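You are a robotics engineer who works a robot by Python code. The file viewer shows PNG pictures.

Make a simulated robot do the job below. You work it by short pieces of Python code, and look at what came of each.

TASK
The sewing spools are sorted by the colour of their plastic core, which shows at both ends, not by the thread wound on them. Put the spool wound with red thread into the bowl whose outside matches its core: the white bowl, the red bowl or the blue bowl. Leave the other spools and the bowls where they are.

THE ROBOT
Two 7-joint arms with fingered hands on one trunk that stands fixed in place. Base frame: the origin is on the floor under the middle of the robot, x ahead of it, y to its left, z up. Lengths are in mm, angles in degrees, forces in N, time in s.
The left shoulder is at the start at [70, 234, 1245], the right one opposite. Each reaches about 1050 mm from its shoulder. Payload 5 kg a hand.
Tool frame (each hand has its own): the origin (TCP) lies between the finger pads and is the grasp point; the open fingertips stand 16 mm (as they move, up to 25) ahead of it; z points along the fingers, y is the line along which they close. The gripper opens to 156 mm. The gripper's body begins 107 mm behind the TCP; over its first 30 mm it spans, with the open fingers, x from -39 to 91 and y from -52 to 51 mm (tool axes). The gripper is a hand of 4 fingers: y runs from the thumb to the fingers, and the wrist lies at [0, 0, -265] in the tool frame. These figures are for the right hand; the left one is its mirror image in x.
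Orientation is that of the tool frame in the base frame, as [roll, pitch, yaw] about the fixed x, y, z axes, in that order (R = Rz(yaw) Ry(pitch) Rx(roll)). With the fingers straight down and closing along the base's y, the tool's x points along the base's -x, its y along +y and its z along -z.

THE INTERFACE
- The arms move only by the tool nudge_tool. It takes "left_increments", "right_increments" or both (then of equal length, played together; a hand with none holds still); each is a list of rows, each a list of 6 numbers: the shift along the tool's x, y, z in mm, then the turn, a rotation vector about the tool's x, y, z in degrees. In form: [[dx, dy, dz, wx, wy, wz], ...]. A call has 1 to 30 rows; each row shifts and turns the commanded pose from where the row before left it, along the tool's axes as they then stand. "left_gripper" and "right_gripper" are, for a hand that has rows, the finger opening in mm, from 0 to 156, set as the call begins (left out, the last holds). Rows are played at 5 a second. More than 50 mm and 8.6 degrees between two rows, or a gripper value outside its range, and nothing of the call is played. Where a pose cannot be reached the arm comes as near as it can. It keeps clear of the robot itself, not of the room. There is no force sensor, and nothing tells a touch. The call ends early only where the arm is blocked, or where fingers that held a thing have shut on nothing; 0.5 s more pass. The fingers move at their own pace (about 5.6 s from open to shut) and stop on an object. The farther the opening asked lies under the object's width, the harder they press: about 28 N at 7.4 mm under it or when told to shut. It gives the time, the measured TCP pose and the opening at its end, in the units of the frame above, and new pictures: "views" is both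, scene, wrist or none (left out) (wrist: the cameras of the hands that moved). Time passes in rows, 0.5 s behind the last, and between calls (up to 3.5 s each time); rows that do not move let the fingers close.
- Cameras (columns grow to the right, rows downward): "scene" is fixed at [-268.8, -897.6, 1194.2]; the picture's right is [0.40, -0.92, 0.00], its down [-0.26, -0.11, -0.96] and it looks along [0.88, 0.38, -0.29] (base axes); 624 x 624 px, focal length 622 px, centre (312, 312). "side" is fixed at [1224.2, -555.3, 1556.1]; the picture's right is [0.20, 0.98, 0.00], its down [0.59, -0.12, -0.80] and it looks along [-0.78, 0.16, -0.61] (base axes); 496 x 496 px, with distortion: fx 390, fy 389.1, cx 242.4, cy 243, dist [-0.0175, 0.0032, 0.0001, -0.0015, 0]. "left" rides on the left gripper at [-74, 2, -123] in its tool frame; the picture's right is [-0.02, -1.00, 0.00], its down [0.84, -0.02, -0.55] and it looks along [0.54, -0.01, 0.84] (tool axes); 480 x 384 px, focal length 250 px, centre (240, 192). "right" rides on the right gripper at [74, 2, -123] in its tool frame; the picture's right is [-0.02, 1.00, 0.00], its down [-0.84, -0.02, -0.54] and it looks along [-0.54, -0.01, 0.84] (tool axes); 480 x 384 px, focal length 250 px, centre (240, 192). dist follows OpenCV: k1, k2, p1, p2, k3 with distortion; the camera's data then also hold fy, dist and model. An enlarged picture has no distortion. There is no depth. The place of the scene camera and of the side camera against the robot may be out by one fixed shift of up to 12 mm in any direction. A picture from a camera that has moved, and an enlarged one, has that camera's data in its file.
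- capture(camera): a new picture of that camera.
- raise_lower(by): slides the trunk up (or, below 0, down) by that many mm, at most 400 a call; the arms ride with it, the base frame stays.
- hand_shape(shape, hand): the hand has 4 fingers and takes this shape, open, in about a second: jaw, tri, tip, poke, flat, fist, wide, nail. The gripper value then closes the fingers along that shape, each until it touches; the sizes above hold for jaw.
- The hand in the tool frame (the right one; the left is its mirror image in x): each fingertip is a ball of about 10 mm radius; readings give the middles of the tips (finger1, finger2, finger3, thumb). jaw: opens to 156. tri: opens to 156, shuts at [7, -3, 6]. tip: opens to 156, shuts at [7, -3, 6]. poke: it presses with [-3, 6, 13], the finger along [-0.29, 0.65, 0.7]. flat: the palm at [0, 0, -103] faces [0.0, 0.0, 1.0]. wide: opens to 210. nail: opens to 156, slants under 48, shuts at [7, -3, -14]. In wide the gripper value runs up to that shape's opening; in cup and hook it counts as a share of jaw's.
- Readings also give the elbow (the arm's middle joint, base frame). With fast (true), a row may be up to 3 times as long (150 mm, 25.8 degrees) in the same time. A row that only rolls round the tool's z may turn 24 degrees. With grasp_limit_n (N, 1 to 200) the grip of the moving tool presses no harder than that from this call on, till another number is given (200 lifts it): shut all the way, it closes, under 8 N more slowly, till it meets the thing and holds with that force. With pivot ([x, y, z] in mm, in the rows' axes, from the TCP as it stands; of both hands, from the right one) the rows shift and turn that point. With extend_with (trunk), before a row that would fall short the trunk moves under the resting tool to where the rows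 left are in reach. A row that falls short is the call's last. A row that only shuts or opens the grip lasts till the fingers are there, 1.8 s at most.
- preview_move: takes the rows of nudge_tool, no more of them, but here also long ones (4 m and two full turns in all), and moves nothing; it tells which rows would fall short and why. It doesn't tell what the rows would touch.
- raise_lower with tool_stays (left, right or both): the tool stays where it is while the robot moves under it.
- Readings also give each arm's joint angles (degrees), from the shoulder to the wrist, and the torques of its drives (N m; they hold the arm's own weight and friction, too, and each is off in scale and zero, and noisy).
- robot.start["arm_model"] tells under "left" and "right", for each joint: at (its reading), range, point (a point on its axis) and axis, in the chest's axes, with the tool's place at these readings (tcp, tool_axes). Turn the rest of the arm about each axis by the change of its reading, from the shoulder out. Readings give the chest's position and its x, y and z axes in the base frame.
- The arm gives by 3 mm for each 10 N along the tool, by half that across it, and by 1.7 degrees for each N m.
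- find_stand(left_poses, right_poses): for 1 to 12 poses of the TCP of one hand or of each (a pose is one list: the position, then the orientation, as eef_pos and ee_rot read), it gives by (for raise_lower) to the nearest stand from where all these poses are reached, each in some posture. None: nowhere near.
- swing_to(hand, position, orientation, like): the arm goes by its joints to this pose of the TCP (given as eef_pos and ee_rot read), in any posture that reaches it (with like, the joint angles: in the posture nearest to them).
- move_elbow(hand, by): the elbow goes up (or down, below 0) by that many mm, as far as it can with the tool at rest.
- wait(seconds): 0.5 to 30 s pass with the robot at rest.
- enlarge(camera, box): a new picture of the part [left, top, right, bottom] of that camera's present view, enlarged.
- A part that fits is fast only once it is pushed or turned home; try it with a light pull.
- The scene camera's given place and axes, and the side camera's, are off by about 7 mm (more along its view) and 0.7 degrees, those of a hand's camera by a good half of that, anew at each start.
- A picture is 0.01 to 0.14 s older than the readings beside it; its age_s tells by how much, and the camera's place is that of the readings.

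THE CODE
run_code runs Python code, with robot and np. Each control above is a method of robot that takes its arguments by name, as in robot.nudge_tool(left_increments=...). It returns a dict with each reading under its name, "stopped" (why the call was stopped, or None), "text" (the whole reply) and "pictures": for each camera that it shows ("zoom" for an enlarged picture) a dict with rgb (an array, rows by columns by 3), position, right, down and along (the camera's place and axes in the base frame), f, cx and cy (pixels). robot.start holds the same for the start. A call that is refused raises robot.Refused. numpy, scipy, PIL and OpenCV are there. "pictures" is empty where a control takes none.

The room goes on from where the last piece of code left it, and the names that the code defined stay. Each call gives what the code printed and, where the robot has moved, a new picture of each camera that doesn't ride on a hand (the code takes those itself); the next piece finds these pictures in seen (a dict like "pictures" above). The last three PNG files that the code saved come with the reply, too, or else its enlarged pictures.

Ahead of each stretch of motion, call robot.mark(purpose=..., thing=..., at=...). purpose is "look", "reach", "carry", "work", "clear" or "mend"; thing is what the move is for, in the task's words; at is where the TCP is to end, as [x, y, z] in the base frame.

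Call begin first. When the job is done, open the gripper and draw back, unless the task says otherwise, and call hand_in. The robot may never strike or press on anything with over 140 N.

Request:
begin()

```text
The code runs in /workdir/runs/start0.
clock: 0.0
left_eef_pos: [618.3, -10.0, 1107.1]
left_ee_rot: [-180.0, 0.0, -180.0]
left_finger_gap: 155.9
left_shape: jaw
left_fingertips: [[-22.2, 87.5, 6.8], [21.8, 88.1, 6.2], [22.4, -88.2, 6.6], [-22.6, -88.1, 6.0]]
left_joint angles: [85.2, 21.0, -66.1, 77.3, -99.8, 110.4, -36.5]
left_joint torques: [25.3, -0.54, 16.89, 2.59, 0.56, -0.15, 0.37]
left_elbow: [408.1, 332.2, 1231.6]
right_eef_pos: [325.4, -423.7, 1132.3]
right_ee_rot: [-179.9, 0.1, -180.0]
right_finger_gap: 155.9
right_shape: jaw
right_fingertips: [[22.4, 87.1, 6.4], [-22.2, 86.9, 5.9], [-21.7, -87.3, 6.0], [21.7, -87.3, 5.7]]
right_joint angles: [41.7, 144.1, -39.7, 129.8, -51.2, 78.0, 88.7]
right_joint torques: [1.94, 10.48, 8.99, -7.95, 1.25, 0.04, -0.04]
right_elbow: [-91.2, -458.5, 1463.9]
trunk travel left (down, up): [-630.0, 310.0]
chest position: [-0.7, 0.0, 1243.1]
chest axes: [[1.0, 0.0002, -0.0001], [-0.0002, 1.0, 0.0002], [0.0001, -0.0002, 1.0]]
at 0 s; pictures: scene, side
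```

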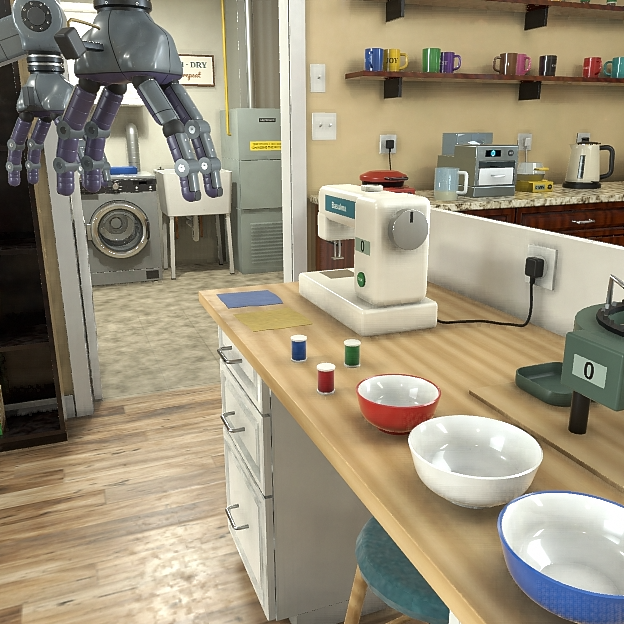

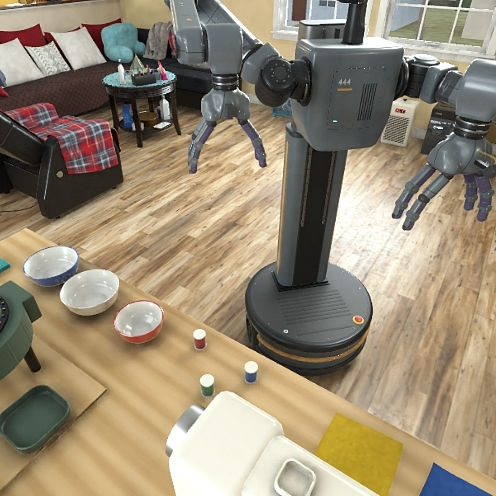

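```python
from PIL import Image
print(robot.start.keys())
for k,v in robot.start['pictures'].items():
    print(k,{a:b for a,b in v.items() if a!='rgb'})
print(robot.start['arm_model'])
z1=robot.enlarge(camera='scene',box=[275,315,379,419])
z2=robot.enlarge(camera='side',box=[180,320,270,410])
for z in (z1,z2):
    print({a:b for a,b in z['pictures']['zoom'].items() if a!='rgb'}, z['pictures']['zoom']['rgb'].shape)
```

```text
dict_keys(['stopped', 'text', 'clock', 'left_eef_pos', 'left_ee_rot', 'left_finger_gap', 'left_shape', 'left_fingertips', 'left_joint angles', 'left_joint torques', 'left_elbow', 'right_eef_pos', 'right_ee_rot', 'right_finger_gap', 'right_shape', 'right_fingertips', 'right_joint angles', 'right_joint torques', 'right_elbow', 'trunk travel left (down, up)', 'chest position', 'chest axes', 'pictures', 'arm_model'])
scene {'position': array([-268.8, -897.6, 1194.2]), 'right': array([ 0.3964, -0.9181,  0.    ]), 'down': array([-0.2619, -0.1131, -0.9585]), 'along': array([ 0.8799,  0.3799, -0.2852]), 'f': 622.2, 'cx': 312.0, 'cy': 312.0, 'age_s': 0.087}
right {'position': array([ 252. , -421.5, 1254.7]), 'right': array([2.160e-02, 9.997e-01, 1.000e-04]), 'down': array([ 0.8389, -0.0181,  0.544 ]), 'along': array([ 0.5439, -0.0117, -0.8391]), 'f': 250.1, 'cx': 240.0, 'cy': 192.0, 'age_s': 0.083}
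left {'position': array([ 688. ,   -8.1, 1231.2]), 'right': array([ 2.190e-02, -9.998e-01, -2.000e-04]), 'down': array([-0.8382, -0.0185,  0.5451]), 'along': array([-0.545 , -0.0117, -0.8383]), 'f': 250.1, 'cx': 240.0, 'cy': 192.0, 'age_s': 0.109}
side {'position': array([1224.2, -555.3, 1556.1]), 'right': array([0.1969, 0.9804, 0.    ]), 'down': array([ 0.5943, -0.1193, -0.7954]), 'along': array([-0.7798,  0.1566, -0.6061]), 'f': 390.0, 'cx': 242.4, 'cy': 243.0, 'fy': 389.1, 'dist': array([-0.0175,  0.0032,  0.0001, -0.0015,  0.    ]), 'model': 'radial', 'age_s': 0.097}
{'left': {'at': [85.16, 21.02, -66.13, 77.27, -99.79, 110.44, -36.45], 'range': [[-66.0, 170.0], [-23.0, 147.0], [-147.0, 147.0], [2.0, 144.0], [-164.0, 164.0], [-115.0, 115.0], [-172.0, 172.0]], 'point': [[69.8, 157.2, 0.1], [69.8, 233.8, 0.1], [167.9, 271.6, -8.2], [408.5, 331.8, -15.3], [511.0, 247.6, 26.7], [616.6, -9.3, 127.1], [616.5, -9.3, 72.1]], 'axis': [[0.0, -1.0, 0.0002], [0.0843, 0.0002, 0.9964], [-0.9301, -0.3587, 0.0787], [0.0676, -0.3779, -0.9234], [-0.557, 0.7535, -0.3492], [0.8042, 0.5944, -0.0002], [0.0002, 0.0001, 1.0]], 'slides': [False, False, False, False, False, False, False], 'tcp': [616.5, -9.3, -137.6], 'tool_axes': [[-1.0, -0.0003, 0.0002], [-0.0003, 1.0, -0.0001], [-0.0002, -0.0001, -1.0]]}, 'right': {'at': [41.74, 144.06, -39.7, 129.84, -51.2, 77.96, 88.73], 'range': [[-66.0, 170.0], [-23.0, 147.0], [-147.0, 147.0], [2.0, 144.0], [-164.0, 164.0], [-115.0, 115.0], [-172.0, 172.0]], 'point': [[69.8, -156.8, 0.1], [69.8, -233.4, 0.1], [13.0, -295.3, 63.8], [-92.6, -456.6, 220.1], [43.4, -485.1, 212.0], [325.9, -423.4, 152.1], [325.9, -423.4, 97.1]], 'axis': [[0.0, -1.0, 0.0002], [-0.7461, -0.0001, -0.6659], [-0.5391, -0.5868, 0.6041], [0.1759, 0.623, 0.7622], [0.9778, -0.0211,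 -0.2084], [0.0216, 0.9998, -0.0001], [0.0001, -0.0001, -1.0]], 'slides': [False, False, False, False, False, False, False], 'tcp': [325.9, -423.4, -112.5], 'tool_axes': [[-1.0, -0.0005, -0.0001], [-0.0005, 1.0, -0.0001], [0.0001, -0.0001, -1.0]]}}
{'position': array([-268.8, -897.6, 1194.2]), 'right': array([ 0.3964, -0.9181,  0.    ]), 'down': array([-0.2619, -0.1131, -0.9585]), 'along': array([ 0.8799,  0.3799, -0.2852]), 'f': 3733.5, 'cx': 222.0, 'cy': -18.0, 'age_s': 0.087} (624, 624, 3)
{'position': array([1224.2, -555.3, 1556.1]), 'right': array([0.1969, 0.9804, 0.    ]), 'down': array([ 0.5943, -0.1193, -0.7954]), 'along': array([-0.7798,  0.1566, -0.6061]), 'f': 2132.6, 'cx': 342.6, 'cy': -422.3, 'age_s': 0.097} (496, 496, 3)
at 0 s; pictures: 002_zoom.png, 003_zoom.png
```

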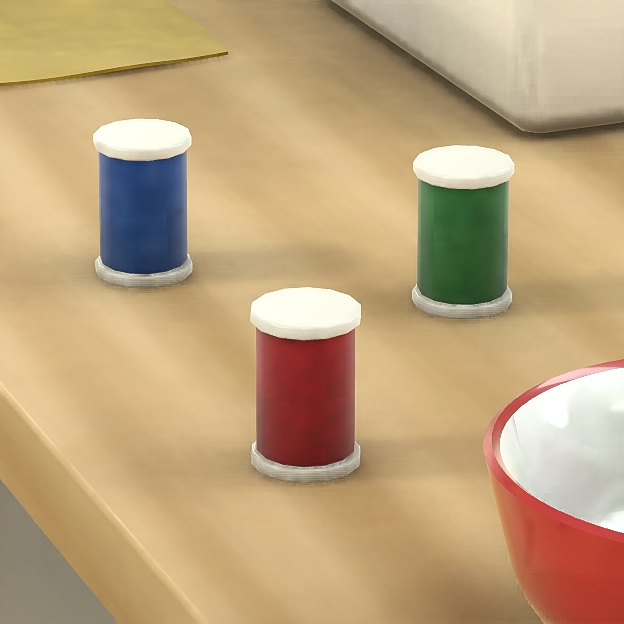

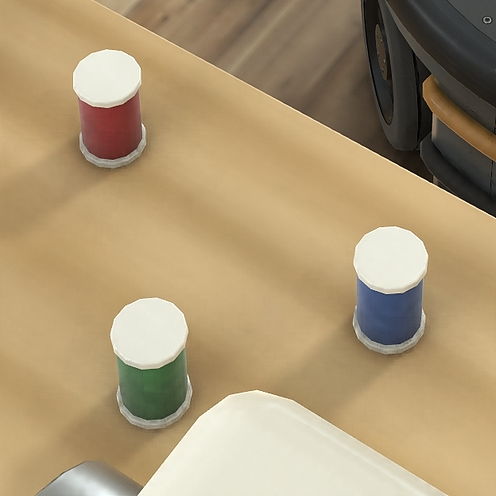

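```python
import cv2
def ray(c,u,v):
    if 'dist' in c:
        K=np.array([[c['f'],0,c['cx']],[0,c['fy'],c['cy']],[0,0,1]])
        x,y=cv2.undistortPoints(np.array([[[u,v]]],float),K,np.array(c['dist']))[0,0]
    else:
        x=(u-c['cx'])/c['f'];y=(v-c['cy'])/c['f']
    d=c['along']+x*c['right']+y*c['down']
    return np.array(c['position'],float),d/np.linalg.norm(d)
def tri(*rs):
    A=np.zeros((3,3));b=np.zeros(3)
    for o,d in rs:
        M=np.eye(3)-np.outer(d,d);A+=M;b+=M@o
    p=np.linalg.solve(A,b)
    return p,[float(np.linalg.norm(np.cross(p-o,d))) for o,d in rs]
def onz(c,u,v,z):
    o,d=ray(c,u,v);return o+d*(z-o[2])/d[2]
def proj(c,p):
    q=np.array(p)-c['position'];return np.array([c['cx']+c['f']*(q@c['right'])/(q@c['along']),c['cy']+c['f']*(q@c['down'])/(q@c['along'])])
A=z1['pictures']['zoom'];B=z2['pictures']['zoom']
for n,a,b in [('red',(306,306),(106.5,76)),('blue',(142,135),(391,258)),('green',(464,162),(149,331))]:
    print(n,tri(ray(A,*a),ray(B,*b)))
for n,a,b in [('red',(306,461),(113,141)),('blue',(144,270),(389,323)),('green',(462,301),(155,397))]:
    print(n,'bot',tri(ray(A,*a),ray(B,*b)))
z3=robot.enlarge(camera='scene',box=[345,345,565,565])
z4=robot.enlarge(camera='side',box=[15,210,175,370])
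Image.fromarray(np.hstack([robot.start['pictures']['right']['rgb'],robot.start['pictures']['left']['rgb']])).save('w.png')
Image.fromarray(z3['pictures']['zoom']['rgb']).save('z3.png')
Image.fromarray(z4['pictures']['zoom']['rgb']).save('z4.png')
```

```text
red (array([ 610.33075007, -539.5690314 ,  820.70578439]), [3.2159289202937913, 3.2159289202938055])
blue (array([ 724.79921332, -438.12194517,  820.41090118]), [3.4519591115308366, 3.4519591115308215])
green (array([ 738.56893341, -538.08028721,  820.74993004]), [4.085280741056293, 4.085280741056074])
red bot (array([ 609.66479069, -539.87673099,  775.29686144]), [3.4707173263225664, 3.4707173263223794])
blue bot (array([ 724.75632578, -438.42582163,  775.81565441]), [3.5302804996498818, 3.5302804996497508])
green bot (array([ 738.78792769, -538.21324747,  775.63318733]), [4.098742283611775, 4.098742283611599])
at 0 s; pictures: w.png, z3.png, z4.png
```

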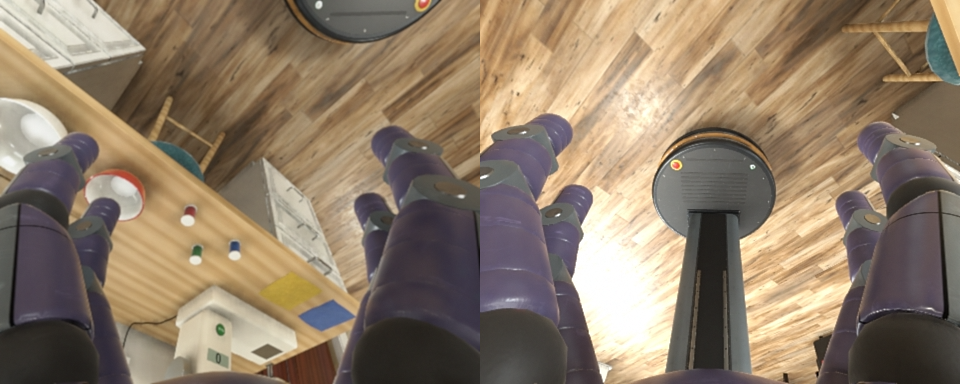

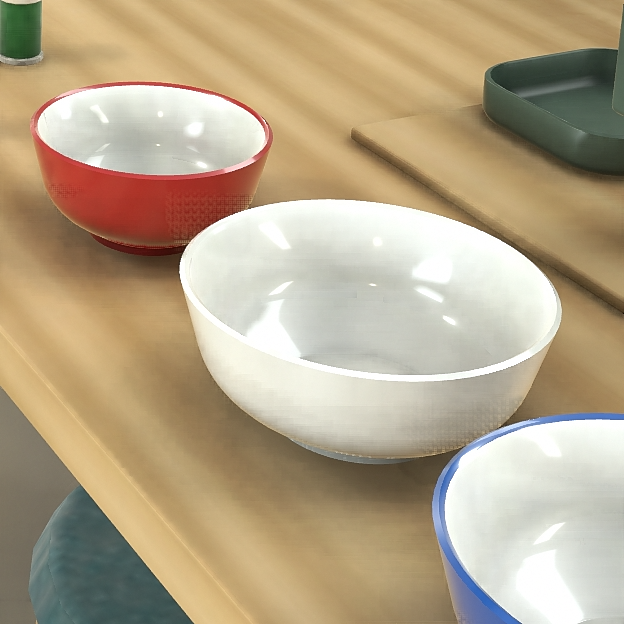

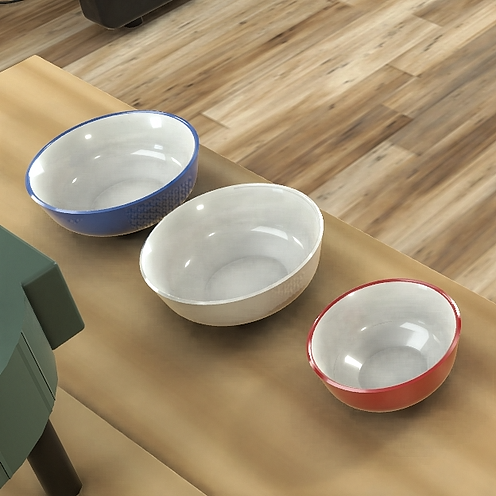

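```python
from scipy.optimize import least_squares
C=z3['pictures']['zoom'];D=z4['pictures']['zoom']
pc=[(180,265),(200,233),(250,209),(325,199),(400,207),(480,233),(540,270),(562,312),(545,347),(490,373),(420,381),(340,374),(260,350),(200,308)]
pd=[(140,262),(153,228),(190,199),(250,183),(300,192),(323,222),(311,258),(270,288),(210,304),(165,296)]
def res(x):
    r=[]
    for c,ps in((C,pc),(D,pd)):
        for p in ps:
            q=onz(c,*p,x[2]);r.append(np.hypot(*(q[:2]-x[:2]))-x[3])
    return r
s=least_squares(res,[450,-800,830,80]);print(s.x,np.round(s.fun,1))
z5=robot.enlarge(camera='right',box=[170,195,260,275])
E=z5['pictures']['zoom'];print({a:b for a,b in E.items() if a!='rgb'},E['rgb'].shape)
z6=robot.enlarge(camera='right',box=[0,80,160,230])
F=z6['pictures']['zoom'];print({a:b for a,b in F.items() if a!='rgb'},F['rgb'].shape)
print('dia',111/3733.5*((np.array([610,-540,820])-A['position'])@A['along']), 99/3733.5*((np.array([610,-540,800])-A['position'])@A['along']))
```

```text
[ 410.37872266 -808.83695942  835.73193309   75.79892826] [-2.6 -2.9 -1.8  1.   1.5  1.5  3.7  4.1  3.5  2.3  0.9 -0.  -1.  -3.
 -5.5 -4.  -1.7  0.2  2.4  4.1  4.   0.3 -2.3 -4.7]
{'position': array([ 252. , -421.5, 1254.7]), 'right': array([2.160e-02, 9.997e-01, 1.000e-04]), 'down': array([ 0.8389, -0.0181,  0.544 ]), 'along': array([ 0.5439, -0.0117, -0.8391]), 'f': 1200.5, 'cx': 360.0, 'cy': -14.4, 'age_s': 0.083} (384, 480, 3)
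{'position': array([ 252. , -421.5, 1254.7]), 'right': array([2.160e-02, 9.997e-01, 1.000e-04]), 'down': array([ 0.8389, -0.0181,  0.544 ]), 'along': array([ 0.5439, -0.0117, -0.8391]), 'f': 640.3, 'cx': 614.4, 'cy': 286.7, 'age_s': 0.083} (384, 480, 3)
dia 30.201460345520292 27.087688710325434
at 0 s; pictures: 006_zoom.png, 007_zoom.png
```

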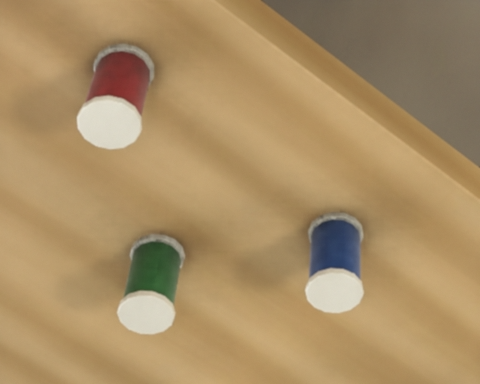

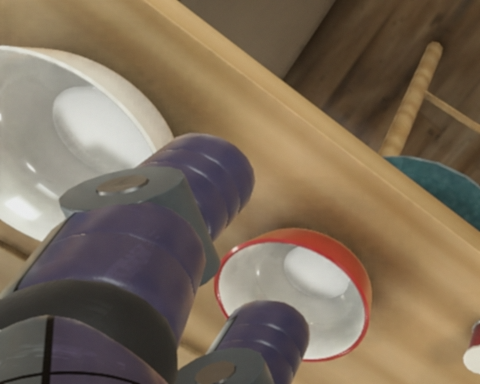

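```python
from scipy.spatial.transform import Rotation as Rot
for n,a,b,e in [('red',(306,304),(106.5,76),(109.5,125)),('blue',(142,134),(391,258),(334.5,293)),('green',(464,161),(149,331),(146.5,315))]:
    print(n,tri(ray(A,*a),ray(B,*b),ray(E,*e)), tri(ray(A,*a),ray(E,*e)), tri(ray(B,*b),ray(E,*e)))
for c,ps in ((C,pc),(D,pd),(F,[(0,46),(40,48),(85,60),(125,82),(155,109),(172,135),(0,220),(40,240)])):
    for z in (825,835):
        s=least_squares(lambda x:[np.hypot(*(onz(c,*p,z)[:2]-x[:2]))-x[2] for p in ps],[450,-800,80]);print(z,s.x,np.round(np.std(s.fun),2))
def Rdown(yaw): return Rot.from_euler('xyz',[180,0,180+yaw],degrees=True)
for yaw in (-60,-45,-30,0,30):
    print(yaw,robot.find_stand(right_poses=[[610,-540,800,180,0,180+yaw],[610,-540,920,180,0,180+yaw],[410,-809,920,180,0,180+yaw],[410,-809,805,180,0,180+yaw]])['text'])
```

```text
red (array([ 608.60700644, -541.86133775,  821.27991572]), [1.6145347996743467, 5.321786341708508, 3.96117281786824]) (array([ 605.94796365, -544.9603312 ,  822.99444242]), [0.344453952252086, 0.3444539522521649]) (array([ 607.99495171, -541.04672037,  821.35363287]), [4.605553123047751, 4.6055531230477635])
blue (array([ 723.5511351 , -440.61166821,  820.56456897]), [1.5272684542831674, 5.679104208221274, 4.295852204797057]) (array([ 720.00831756, -444.35035727,  822.1734632 ]), [0.5596941278509225, 0.559694127850824]) (array([ 723.03312066, -439.89551153,  820.92397237]), [4.965712708463944, 4.965712708464194])
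green (array([ 737.11247304, -540.16474764,  821.00945478]), [2.509141152014764, 5.959804654664381, 3.691340741436966]) (array([ 735.22998933, -543.4925856 ,  821.89460597]), [0.00863256486022002, 0.008632564859839115]) (array([ 736.25576051, -538.87510605,  821.30954529]), [4.762551015572941, 4.762551015572799])
825 [ 431.44799832 -809.49915081   78.53337137] 0.54
835 [ 412.48136781 -811.88541433   76.40624864] 0.53
825 [ 397.28816682 -808.02505645   76.1863204 ] 0.61
835 [ 408.59868309 -804.56827847   75.14424243] 0.6
825 [ 419.47546775 -810.47411904   83.24510711] 1.85
835 [ 415.57797029 -801.42189377   81.30782281] 1.81
-60 by: -100.0
-45 by: -100.0
-30 by: -100.0
0 by: -100.0
30 by: -100.0
at 0 s; pictures: scene, side
```

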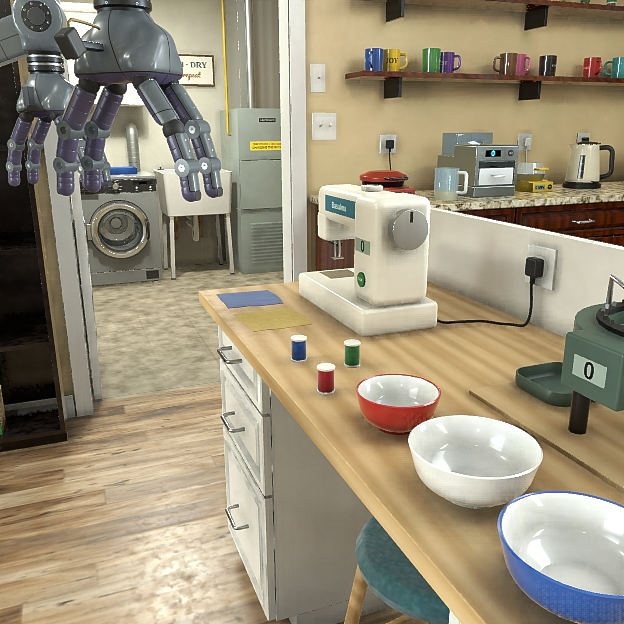

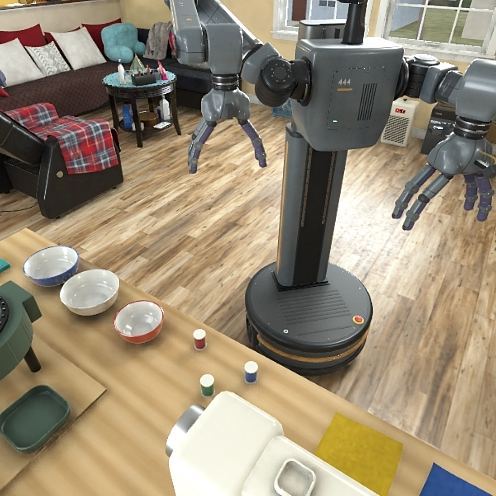

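```python
robot.mark(purpose='reach',thing='the spool wound with red thread',at=[607,-543,805])
r=robot.hand_shape(shape='tri',hand='right');print(r['text'])
z=robot.enlarge(camera='scene',box=[30,20,250,240])
z=robot.enlarge(camera='side',box=[170,70,290,190])
```

```text
clock: 0.9
left_eef_pos: [618.2, -10.3, 1107.2]
left_ee_rot: [-180.0, 0.0, -180.0]
left_finger_gap: 155.9
left_shape: jaw
left_fingertips: [[-22.2, 87.5, 6.8], [21.8, 88.1, 6.2], [22.4, -88.2, 6.6], [-22.6, -88.1, 6.0]]
left_joint angles: [85.2, 21.0, -66.1, 77.3, -99.8, 110.4, -36.5]
left_joint torques: [24.57, -0.9, 15.42, 3.48, 0.47, 0.0, 0.44]
left_elbow: [408.1, 332.2, 1231.6]
right_eef_pos: [325.2, -423.8, 1132.3]
right_ee_rot: [-179.9, 0.1, -180.0]
right_finger_gap: 155.9
right_shape: tri
right_fingertips: [[22.4, 87.1, 6.4], [-22.2, 86.9, 5.9], [-21.7, -87.3, 6.0], [21.7, -87.3, 5.7]]
right_joint angles: [41.7, 144.1, -39.7, 129.8, -51.2, 78.0, 88.7]
right_joint torques: [1.86, 10.17, 8.78, -7.89, 1.23, 0.03, -0.05]
right_elbow: [-91.2, -458.5, 1463.9]
trunk travel left (down, up): [-630.0, 310.0]
chest position: [-0.7, 0.0, 1243.1]
chest axes: [[1.0, -0.0001, -0.0001], [0.0001, 1.0, 0.0002], [0.0001, -0.0002, 1.0]]
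at 1 s; pictures: scene, side, 015_zoom.png, 016_zoom.png
```

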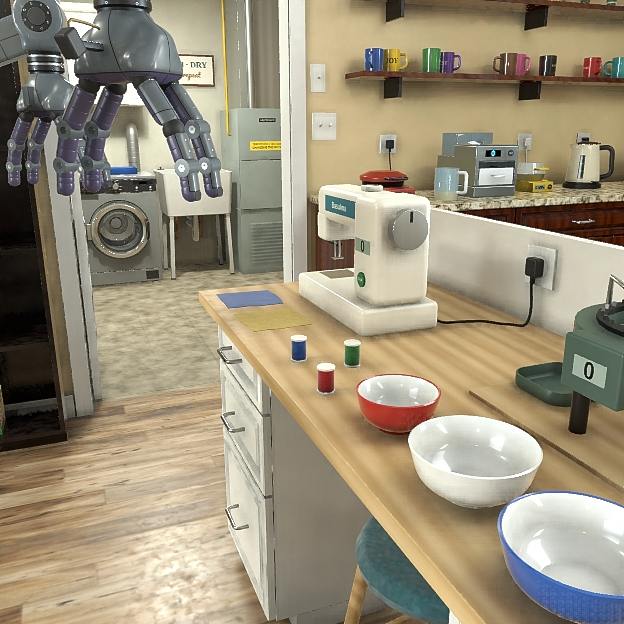

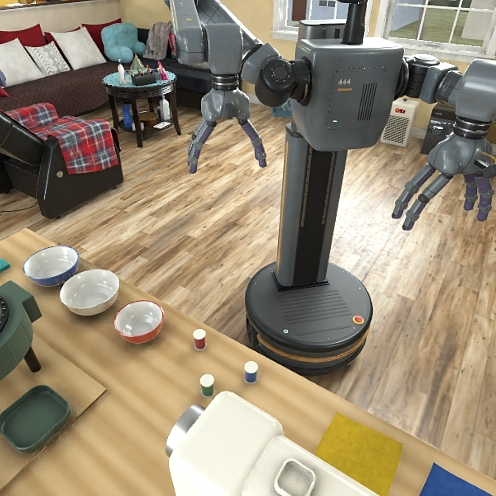

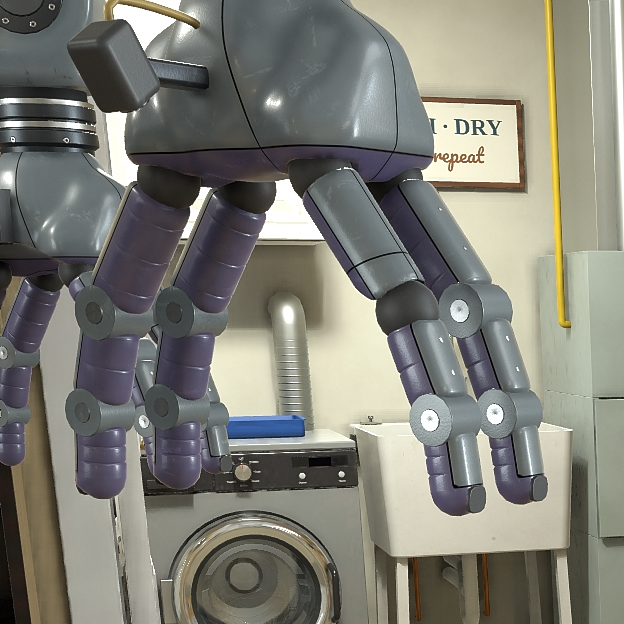

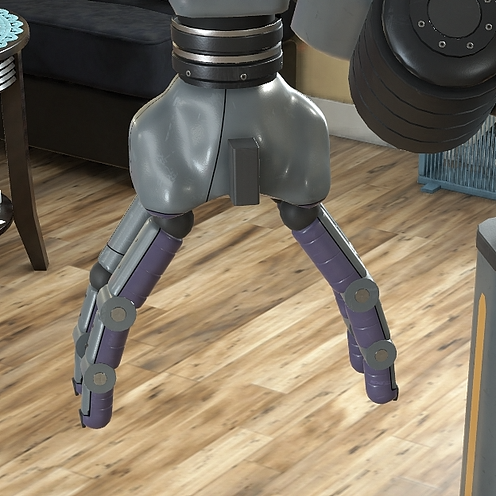

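```python
cur_p=np.array([325.3,-423.7,1132.3]);cur_R=Rdown(0)
def rows_for(poses,p0=None,R0=None):
    p=cur_p.copy() if p0 is None else np.array(p0,float);R=cur_R if R0 is None else R0
    out=[]
    for q,S in poses:
        out.append([*map(float,R.inv().apply(np.array(q)-p)),*map(float,(R.inv()*S).as_rotvec(degrees=True))]);p=np.array(q,float);R=S
    return out
for yaw in (-60,-40,-20,0,20):
    Rr=Rdown(yaw)
    ps=[([620,-545,900],Rr),([620,-545,805],Rr),([620,-545,900],Rr),([425,-815,900],Rr),([425,-815,812],Rr)]
    print(yaw,robot.preview_move(right_increments=rows_for(ps))['text'])
prc=[(31,125),(50,98),(100,84),(150,82),(220,94),(260,114),(273,138),(250,163),(200,175),(150,177),(90,167),(45,146)]
prd=[(307,350),(320,315),(355,288),(400,279),(445,293),(461,320),(450,355),(415,382),(370,393),(325,381)]
s=least_squares(lambda x:[np.hypot(*(onz(c,*p,x[2])[:2]-x[:2]))-x[3] for c,ps in ((C,prc),(D,prd)) for p in ps],[520,-680,830,60]);print('red bowl',s.x)
```

```text
-60 every row is in reach
right fingertips at the last pose, as now bent (base frame): [[490.0, -752.0, 806.0], [512.0, -790.0, 806.0], [362.0, -877.0, 806.0], [340.0, -839.0, 806.0]]
-40 every row is in reach
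right fingertips at the last pose, as now bent (base frame): [[465.0, -734.0, 806.0], [499.0, -762.0, 806.0], [387.0, -896.0, 806.0], [353.0, -867.0, 806.0]]
-20 every row is in reach
right fingertips at the last pose, as now bent (base frame): [[435.0, -726.0, 806.0], [476.0, -741.0, 806.0], [417.0, -904.0, 806.0], [376.0, -889.0, 806.0]]
0 every row is in reach
right fingertips at the last pose, as now bent (base frame): [[404.0, -728.0, 806.0], [448.0, -728.0, 806.0], [448.0, -902.0, 806.0], [404.0, -902.0, 806.0]]
20 every row is in reach
right fingertips at the last pose, as now bent (base frame): [[375.0, -741.0, 806.0], [417.0, -726.0, 806.0], [476.0, -889.0, 806.0], [435.0, -904.0, 806.0]]
red bowl [ 539.91583826 -680.01138161  831.05724245   60.18286658]
at 1 s; pictures: scene, side
```

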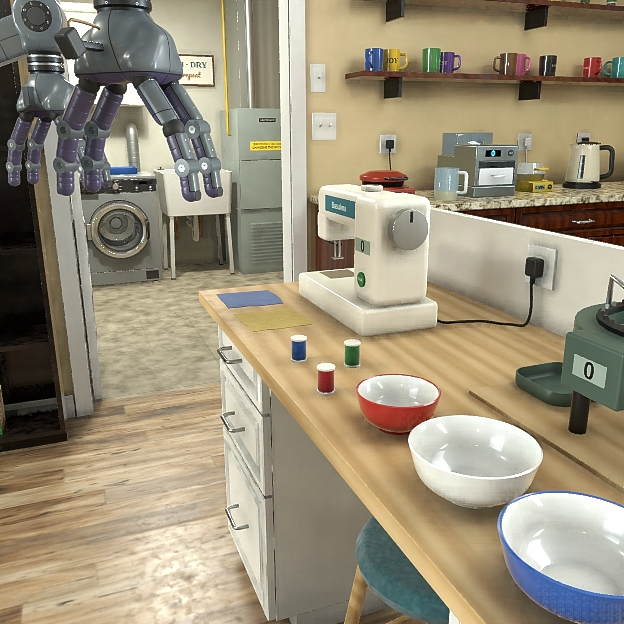

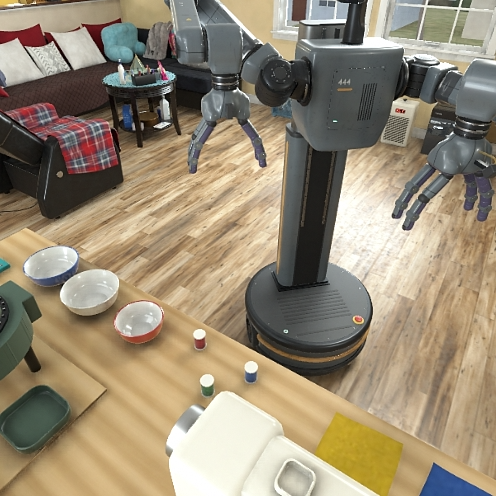

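```python
from math import comb
def bez(ctrl,n):
    ctrl=np.array(ctrl,float);m=len(ctrl)-1
    t=np.linspace(0,1,600)
    P=sum(comb(m,i)*np.outer((1-t)**(m-i)*t**i,ctrl[i]) for i in range(m+1))
    s=np.r_[0,np.cumsum(np.linalg.norm(np.diff(P,axis=0),axis=1))]
    u=(1-np.cos(np.pi*np.arange(1,n+1)/n))/2*s[-1]
    return np.stack([np.interp(u,s,P[:,k]) for k in range(3)],1)
def go(pts,R=None,**kw):
    global cur_p,cur_R
    n=len(pts);R=cur_R if R is None else R
    rv=(cur_R.inv()*R).as_rotvec()
    poses=[(p,cur_R*Rot.from_rotvec(rv*(1-np.cos(np.pi*(i+1)/n))/2)) for i,p in enumerate(pts)]
    r=robot.nudge_tool(right_increments=rows_for(poses),**kw)
    cur_p=np.array(pts[-1],float);cur_R=R
    print('stopped',r['stopped']);print('\n'.join(l for l in r['text'].split('\n') if not l.startswith('left')))
    return r
robot.mark(purpose='reach',thing='the spool wound with red thread',at=[620,-543,875])
r=go(bez([cur_p,[590,-531,1030],[620,-543,875]],17),right_gripper=60,views='wrist')
H=r['pictures']['right'];print({a:b for a,b in H.items() if a!='rgb'})
Image.fromarray(H['rgb']).resize((960,768),Image.LANCZOS).save('h.png')
```

```text
stopped None
clock: 4.7
right_eef_pos: [622.1, -542.3, 873.3]
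right_ee_rot: [-179.9, 0.0, -180.0]
right_finger_gap: 59.7
right_shape: tri
right_fingertips: [[22.1, 38.8, 6.5], [-22.0, 39.1, 5.7], [-22.1, -39.4, 6.2], [21.8, -38.8, 6.3]]
right_joint angles: [-51.9, 124.7, 11.1, 71.9, -50.1, 57.9, 79.7]
right_joint torques: [23.02, 12.05, 9.64, -7.02, 0.94, -0.07, -0.06]
right_elbow: [254.2, -518.8, 1346.3]
right joints allow a turn about the tool's z of: [110.0, -250.0]
trunk travel left (down, up): [-630.0, 310.0]
chest position: [-0.7, -0.1, 1242.9]
chest axes: [[1.0, 0.0, -0.0002], [0.0, 1.0, 0.0002], [0.0002, -0.0002, 1.0]]
{'position': array([ 549.9, -541.5,  997.2]), 'right': array([ 2.420e-02,  9.997e-01, -5.000e-04]), 'down': array([ 0.8391, -0.0201,  0.5437]), 'along': array([ 0.5435, -0.0136, -0.8393]), 'f': 250.1, 'cx': 240.0, 'cy': 192.0, 'age_s': 0.099}
at 5 s; pictures: scene, side, h.png
```

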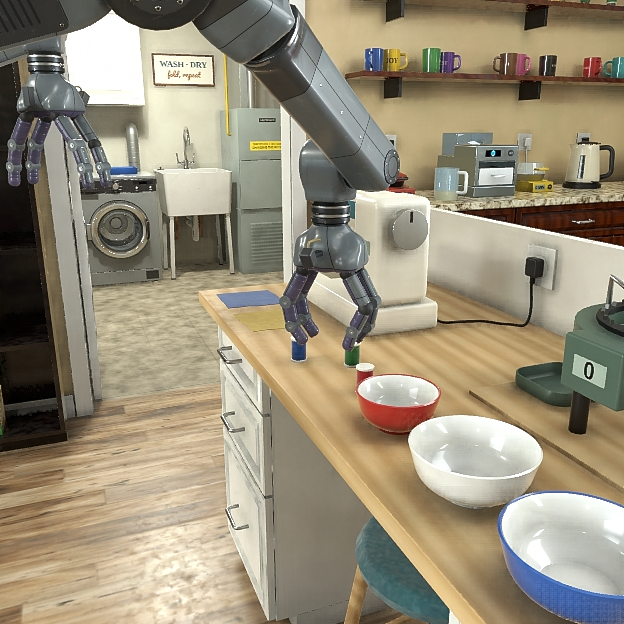

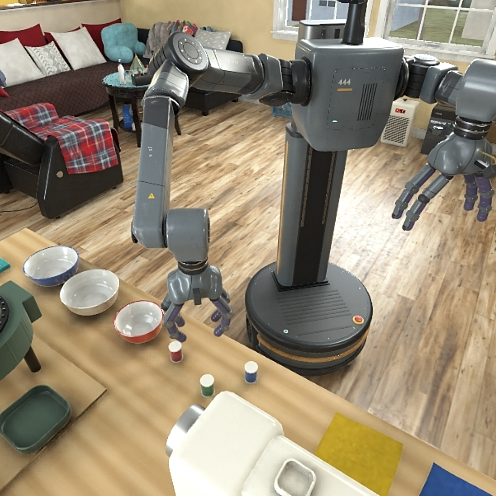

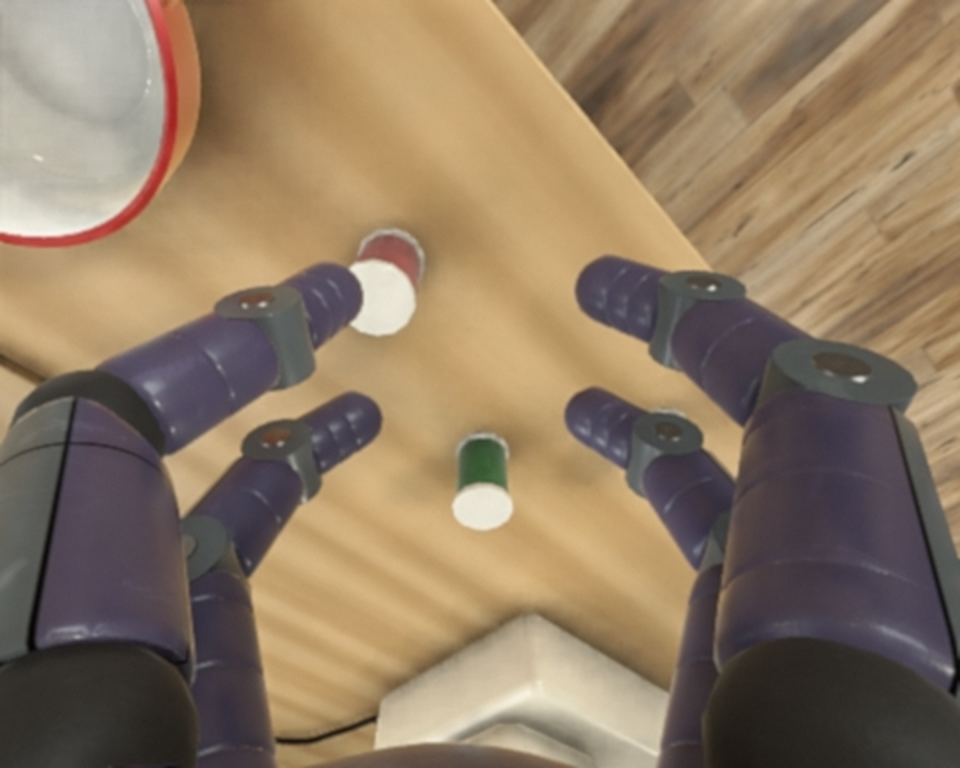

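```python
A2=robot.enlarge(camera='scene',box=[280,300,400,420])['pictures']['zoom']
B2=robot.enlarge(camera='side',box=[150,295,260,405])['pictures']['zoom']
H2=robot.enlarge(camera='right',box=[140,100,360,276])['pictures']['zoom']
for c in (A2,B2,H2):print({a:b for a,b in c.items() if a!='rgb'})
```

```text
{'position': array([-268.8, -897.6, 1194.2]), 'right': array([ 0.3964, -0.9181,  0.    ]), 'down': array([-0.2619, -0.1131, -0.9585]), 'along': array([ 0.8799,  0.3799, -0.2852]), 'f': 3235.7, 'cx': 166.4, 'cy': 62.4, 'age_s': 0.103}
{'position': array([1224.2, -555.3, 1556.1]), 'right': array([0.1969, 0.9804, 0.    ]), 'down': array([ 0.5943, -0.1193, -0.7954]), 'along': array([-0.7798,  0.1566, -0.6061]), 'f': 1746.7, 'cx': 415.4, 'cy': -233.5, 'age_s': 0.08}
{'position': array([ 550. , -541.4,  997.3]), 'right': array([ 2.400e-02,  9.997e-01, -7.000e-04]), 'down': array([ 0.8386, -0.0198,  0.5443]), 'along': array([ 0.5442, -0.0137, -0.8389]), 'f': 545.7, 'cx': 218.2, 'cy': 200.7, 'age_s': 0.099}
at 5 s; pictures: 026_zoom.png, 027_zoom.png, 028_zoom.png
```

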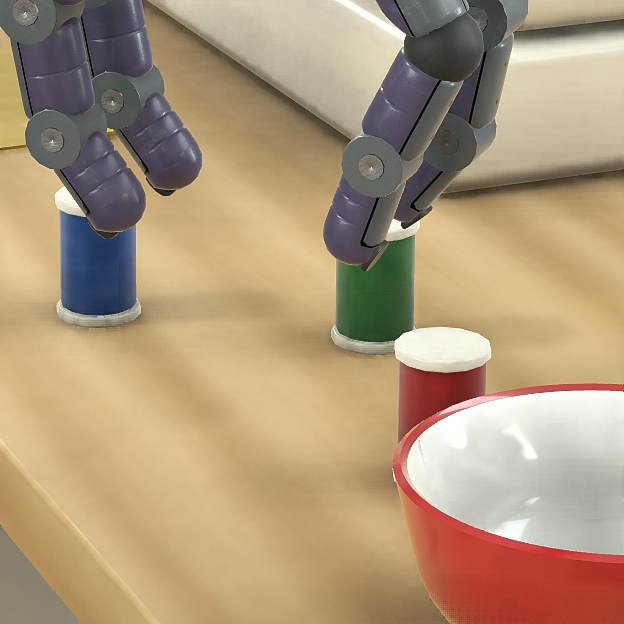

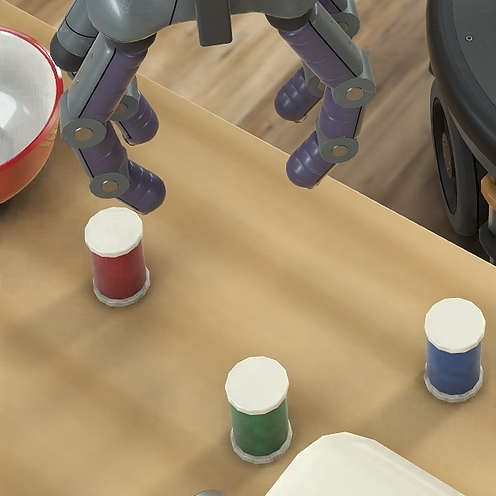

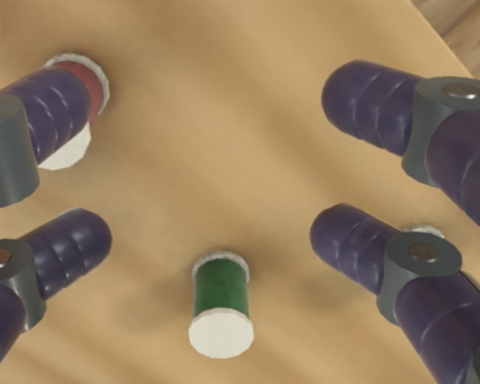

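```python
print('red',tri(ray(A2,443,344),ray(B2,113.5,230)))
print('green',tri(ray(B2,256.5,383),ray(H2,221.5,337)))
Rm=Rot.from_euler('xyz',r['right_ee_rot'],degrees=True)
tips=np.array(r['right_eef_pos'])+Rm.apply(np.array(r['right_fingertips']))
print(tips)
for n,c in (('A2',A2),('B2',B2),('H2',H2)):
    print(n,[np.round(proj(c,t),1).tolist() for t in tips],[round(10*c['f']/((t-c['position'])@c['along']),1) for t in tips])
zz=robot.enlarge(camera='scene',box=[280,300,400,420]);A3=zz['pictures']['zoom'];print(zz['text'])
B3=robot.enlarge(camera='side',box=[150,295,260,405])['pictures']['zoom']
H3=robot.enlarge(camera='right',box=[140,100,240,180])['pictures']['zoom']
```

```text
red (array([ 634.79694592, -598.48496444,  820.51826079]), [3.2893932845553127, 3.2893932845550595])
green (array([ 737.70145256, -539.45153682,  822.44202538]), [5.085780367411473, 5.0857803674111315])
[[ 600.         -503.51140373  866.73229116]
 [ 644.1        -503.21000792  867.53176634]
 [ 644.2        -581.71076103  867.16877538]
 [ 600.3        -581.11093647  867.06772834]]
A2 [[110.5, 196.5], [165.7, 153.4], [395.2, 185.3], [344.8, 228.3]] [np.float64(32.1), np.float64(30.9), np.float64(31.8), np.float64(33.1)]
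B2 [[277.4, 94.1], [289.7, 157.9], [132.7, 183.0], [127.9, 116.5]] [np.float64(19.1), np.float64(19.9), np.float64(20.2), np.float64(19.4)]
H2 [[375.1, 81.0], [356.8, 226.4], [89.6, 231.1], [65.4, 89.6]] [np.float64(40.1), np.float64(34.2), np.float64(33.9), np.float64(39.8)]
5.20 times; it has an f, cx and cy of its own
at 5 s; pictures: 029_zoom.png, 030_zoom.png, 031_zoom.png
```

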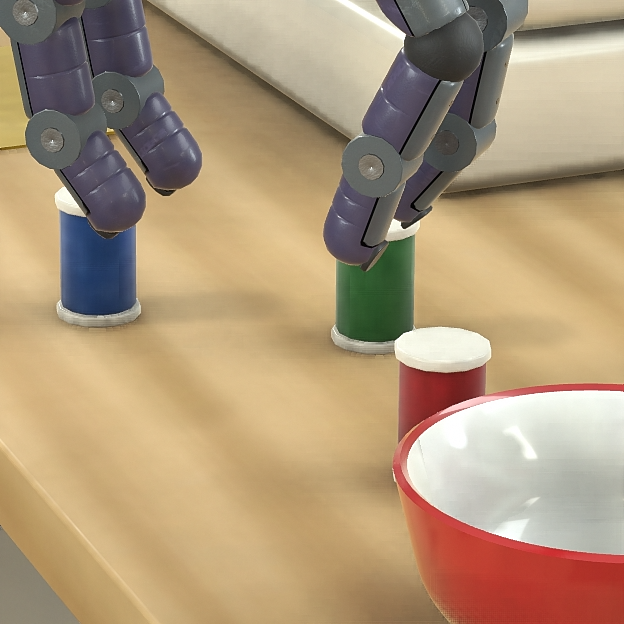

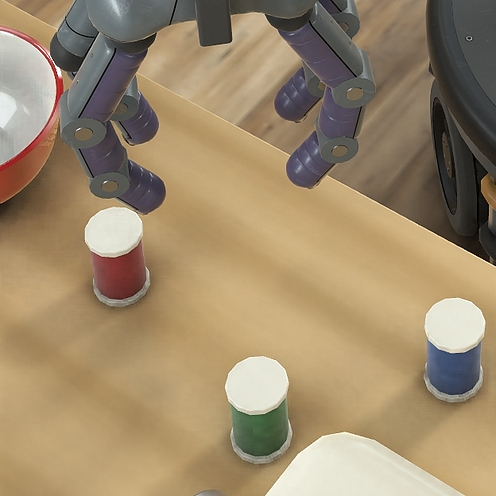

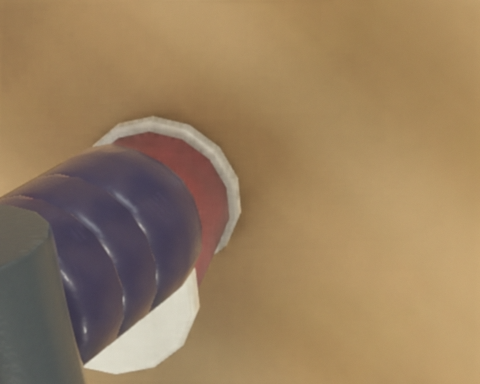

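```python
obs={'A':(A2,{0:(114,201),1:(172,160),3:(356,235)}),'B':(B2,{0:(293,104),1:(305,169),2:(146,193),3:(140,126)}),'H':(H2,{0:(360,98),1:(343,236),2:(79,240),3:(53,104)})}
sh={}
def S(c,d):
    c=dict(c);c['position']=np.array(c['position'])+d;return c
for k,(c,o) in obs.items():
    s=least_squares(lambda d:np.r_[np.concatenate([proj(S(c,d),tips[i])-np.array(p) for i,p in o.items()]),d*0.2],np.zeros(3));sh[k]=s.x;print(k,s.x,np.round(s.fun,1))
print('red',tri(ray(S(A2,sh['A']),443,344),ray(S(B2,sh['B']),113.5,230)))
print('green',tri(ray(S(A,sh['A']),464,161),ray(S(B2,sh['B']),256.5,383)),tri(ray(S(A,sh['A']),464,161),ray(S(B2,sh['B']),256.5,383),ray(S(H2,sh['H']),221.5,337)))
Hs=S(H3,sh['H'])
for z,ps in ((777,[(94,146),(120,123),(153,116),(190,125),(220,147),(238,178),(241,210),(230,240)]),(821,[(85,368),(115,374),(150,368),(182,346),(199,311)])):
    s=least_squares(lambda x:[np.hypot(*(onz(Hs,*p,z)[:2]-x[:2]))-15 for p in ps],[632,-600]);print(z,s.x,np.round(s.fun,1))
s=least_squares(lambda x:[np.hypot(*(onz(c,*p,x[2])[:2]-x[:2]))-x[3] for c,ps in ((S(C,sh['A']),pc),(S(D,sh['B']),pd)) for p in ps],[410,-809,830,76]);print('white bowl',s.x,np.std(s.fun))
Rg=Rot.from_euler('y',-20,degrees=True)*Rdown(0);Pp=np.array([22,0,6.3]);print(Rg.as_matrix().round(2))
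def tcp(p):return np.array(p,float)-Rg.apply(Pp)
cur_p=np.array(r['right_eef_pos'],float)
ps=[(tcp([632,-602,860]),Rg),(tcp([632,-602,807]),Rg),(tcp([632,-602,900]),Rg),(tcp([410,-812,900]),Rg),(tcp([410,-812,815]),Rg)]
print(robot.preview_move(right_increments=rows_for(ps))['text'])
```

```text
A [10.37822898  6.65911419 -2.23653195] [ 2.3  1.5 -0.  -1.4 -2.2 -0.2  2.1  1.3 -0.4]
B [-8.96980291 -6.23755108 -1.15590197] [-1.5 -0.4 -0.4 -0.7  0.6  0.7  1.2  0.3 -1.8 -1.2 -0.2]
H [-3.76225932  3.62729712 -0.0589798 ] [-1.2 -2.4  0.1  1.1  0.3  1.6  0.8  0.  -0.8  0.7 -0. ]
red (array([ 628.88090136, -600.95582701,  824.85601105]), [0.36749769760851936, 0.3674976976082508])
green (array([ 731.47648608, -541.23595663,  824.94815471]), [0.5549702245738717, 0.5549702245740716]) (array([ 731.3691165 , -541.11261097,  824.81969917]), [0.6949507462732082, 0.4366347258044196, 0.29564309405947736])
777 [ 630.5460206  -600.95912617] [ 0.   0.1  0.  -0.   0.  -0.  -0.1  0.2]
821 [ 630.43958339 -600.734224  ] [ 0.1  0.1 -0.1 -0.2  0.2]
white bowl [ 407.4721001  -807.67219135  840.933874     74.56174518] 0.7045611839470699
[[-0.94  0.    0.34]
 [ 0.    1.    0.  ]
 [-0.34  0.   -0.94]]
every row is in reach
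right fingertips at the last pose, as now bent (base frame): [[409.0, -774.0, 817.0], [450.0, -774.0, 832.0], [450.0, -852.0, 832.0], [409.0, -852.0, 817.0]]
at 5 s; pictures: scene, side
```

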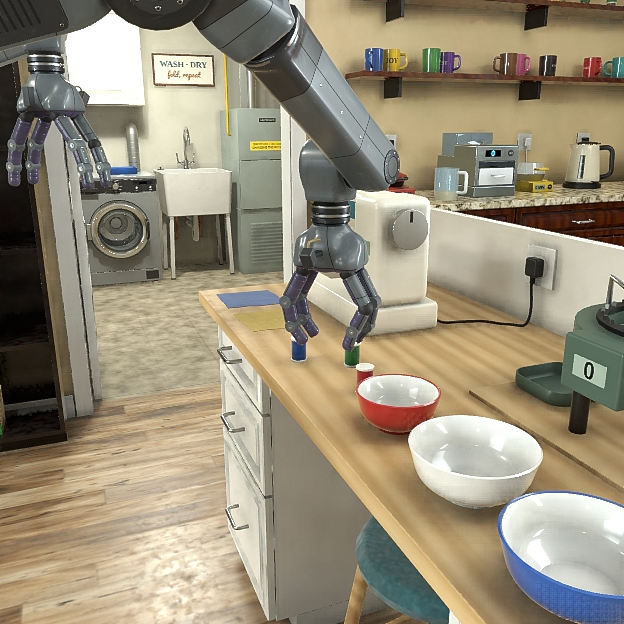

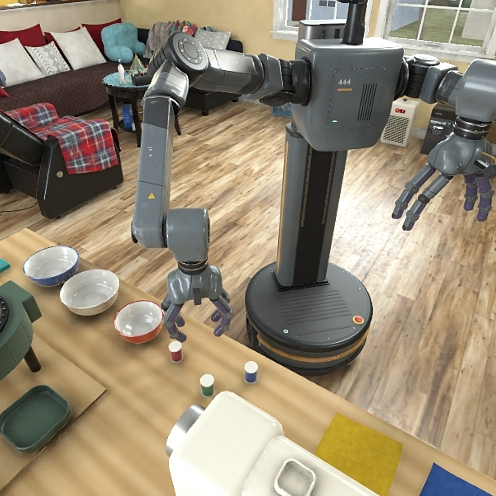

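```python
def go_pinch(ctrl,n,R=None,**kw):
    R=cur_R if R is None else R
    P=bez([cur_p+cur_R.apply(Pp)]+list(ctrl),n);rv=(cur_R.inv()*R).as_rotvec()
    print(np.round(P).tolist())
    pts=[p-(cur_R*Rot.from_rotvec(rv*(1-np.cos(np.pi*(i+1)/n))/2)).apply(Pp) for i,p in enumerate(P)]
    r=go(pts,R,**kw);t=tips_of(r);print('tips',t.round(1).tolist(),'pinch',((t[0]+t[3])/2).round(1));return r
def tips_of(r):return np.array(r['right_eef_pos'])+Rot.from_euler('xyz',r['right_ee_rot'],degrees=True).apply(np.array(r['right_fingertips']))
sp=np.array([629.5,-601,809.])
robot.mark(purpose='reach',thing='the spool wound with red thread',at=tcp(sp).round(1).tolist())
r=go_pinch([[629.5,-601,880],[629.5,-601,875],[629.5,-601,850],sp],12,Rg,right_gripper=52,views='wrist')
H=r['pictures']['right']
A4=robot.enlarge(camera='scene',box=[310,310,414,414])['pictures']['zoom']
B4=robot.enlarge(camera='side',box=[130,295,220,385])['pictures']['zoom']
H4=robot.enlarge(camera='right',box=[160,90,320,218])['pictures']['zoom']
```

```text
[[601.0, -544.0, 867.0], [604.0, -549.0, 869.0], [608.0, -558.0, 870.0], [614.0, -569.0, 872.0], [620.0, -582.0, 873.0], [627.0, -595.0, 868.0], [629.0, -600.0, 854.0], [629.0, -601.0, 839.0], [629.0, -601.0, 827.0], [629.0, -601.0, 817.0], [629.0, -601.0, 811.0], [630.0, -601.0, 809.0]]
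stopped None
clock: 7.5
right_eef_pos: [646.8, -602.4, 822.5]
right_ee_rot: [-179.8, 20.0, -179.8]
right_finger_gap: 51.3
right_shape: tri
right_fingertips: [[22.1, 35.4, 6.0], [-22.4, 35.1, 6.0], [-21.4, -35.5, 6.0], [22.0, -35.0, 5.9]]
right_joint angles: [-53.6, 111.9, 11.6, 73.9, -52.5, 34.6, 71.0]
right_joint torques: [19.74, 13.2, 11.06, -5.27, 1.01, -0.62, -0.08]
right_elbow: [199.1, -555.5, 1300.4]
right joints allow a turn about the tool's z of: [160.0, -250.0]
trunk travel left (down, up): [-630.0, 310.0]
chest position: [-0.7, 0.0, 1242.8]
chest axes: [[1.0, 0.0, -0.0001], [0.0, 1.0, 0.0001], [0.0001, -0.0001, 1.0]]
tips [[628.0, -567.1, 809.2], [669.8, -567.2, 824.4], [669.0, -637.8, 824.3], [628.2, -637.5, 809.5]] pinch [ 628.1 -602.3  809.4]
at 8 s; pictures: scene, side, 035_zoom.png, 036_zoom.png, 037_zoom.png
```

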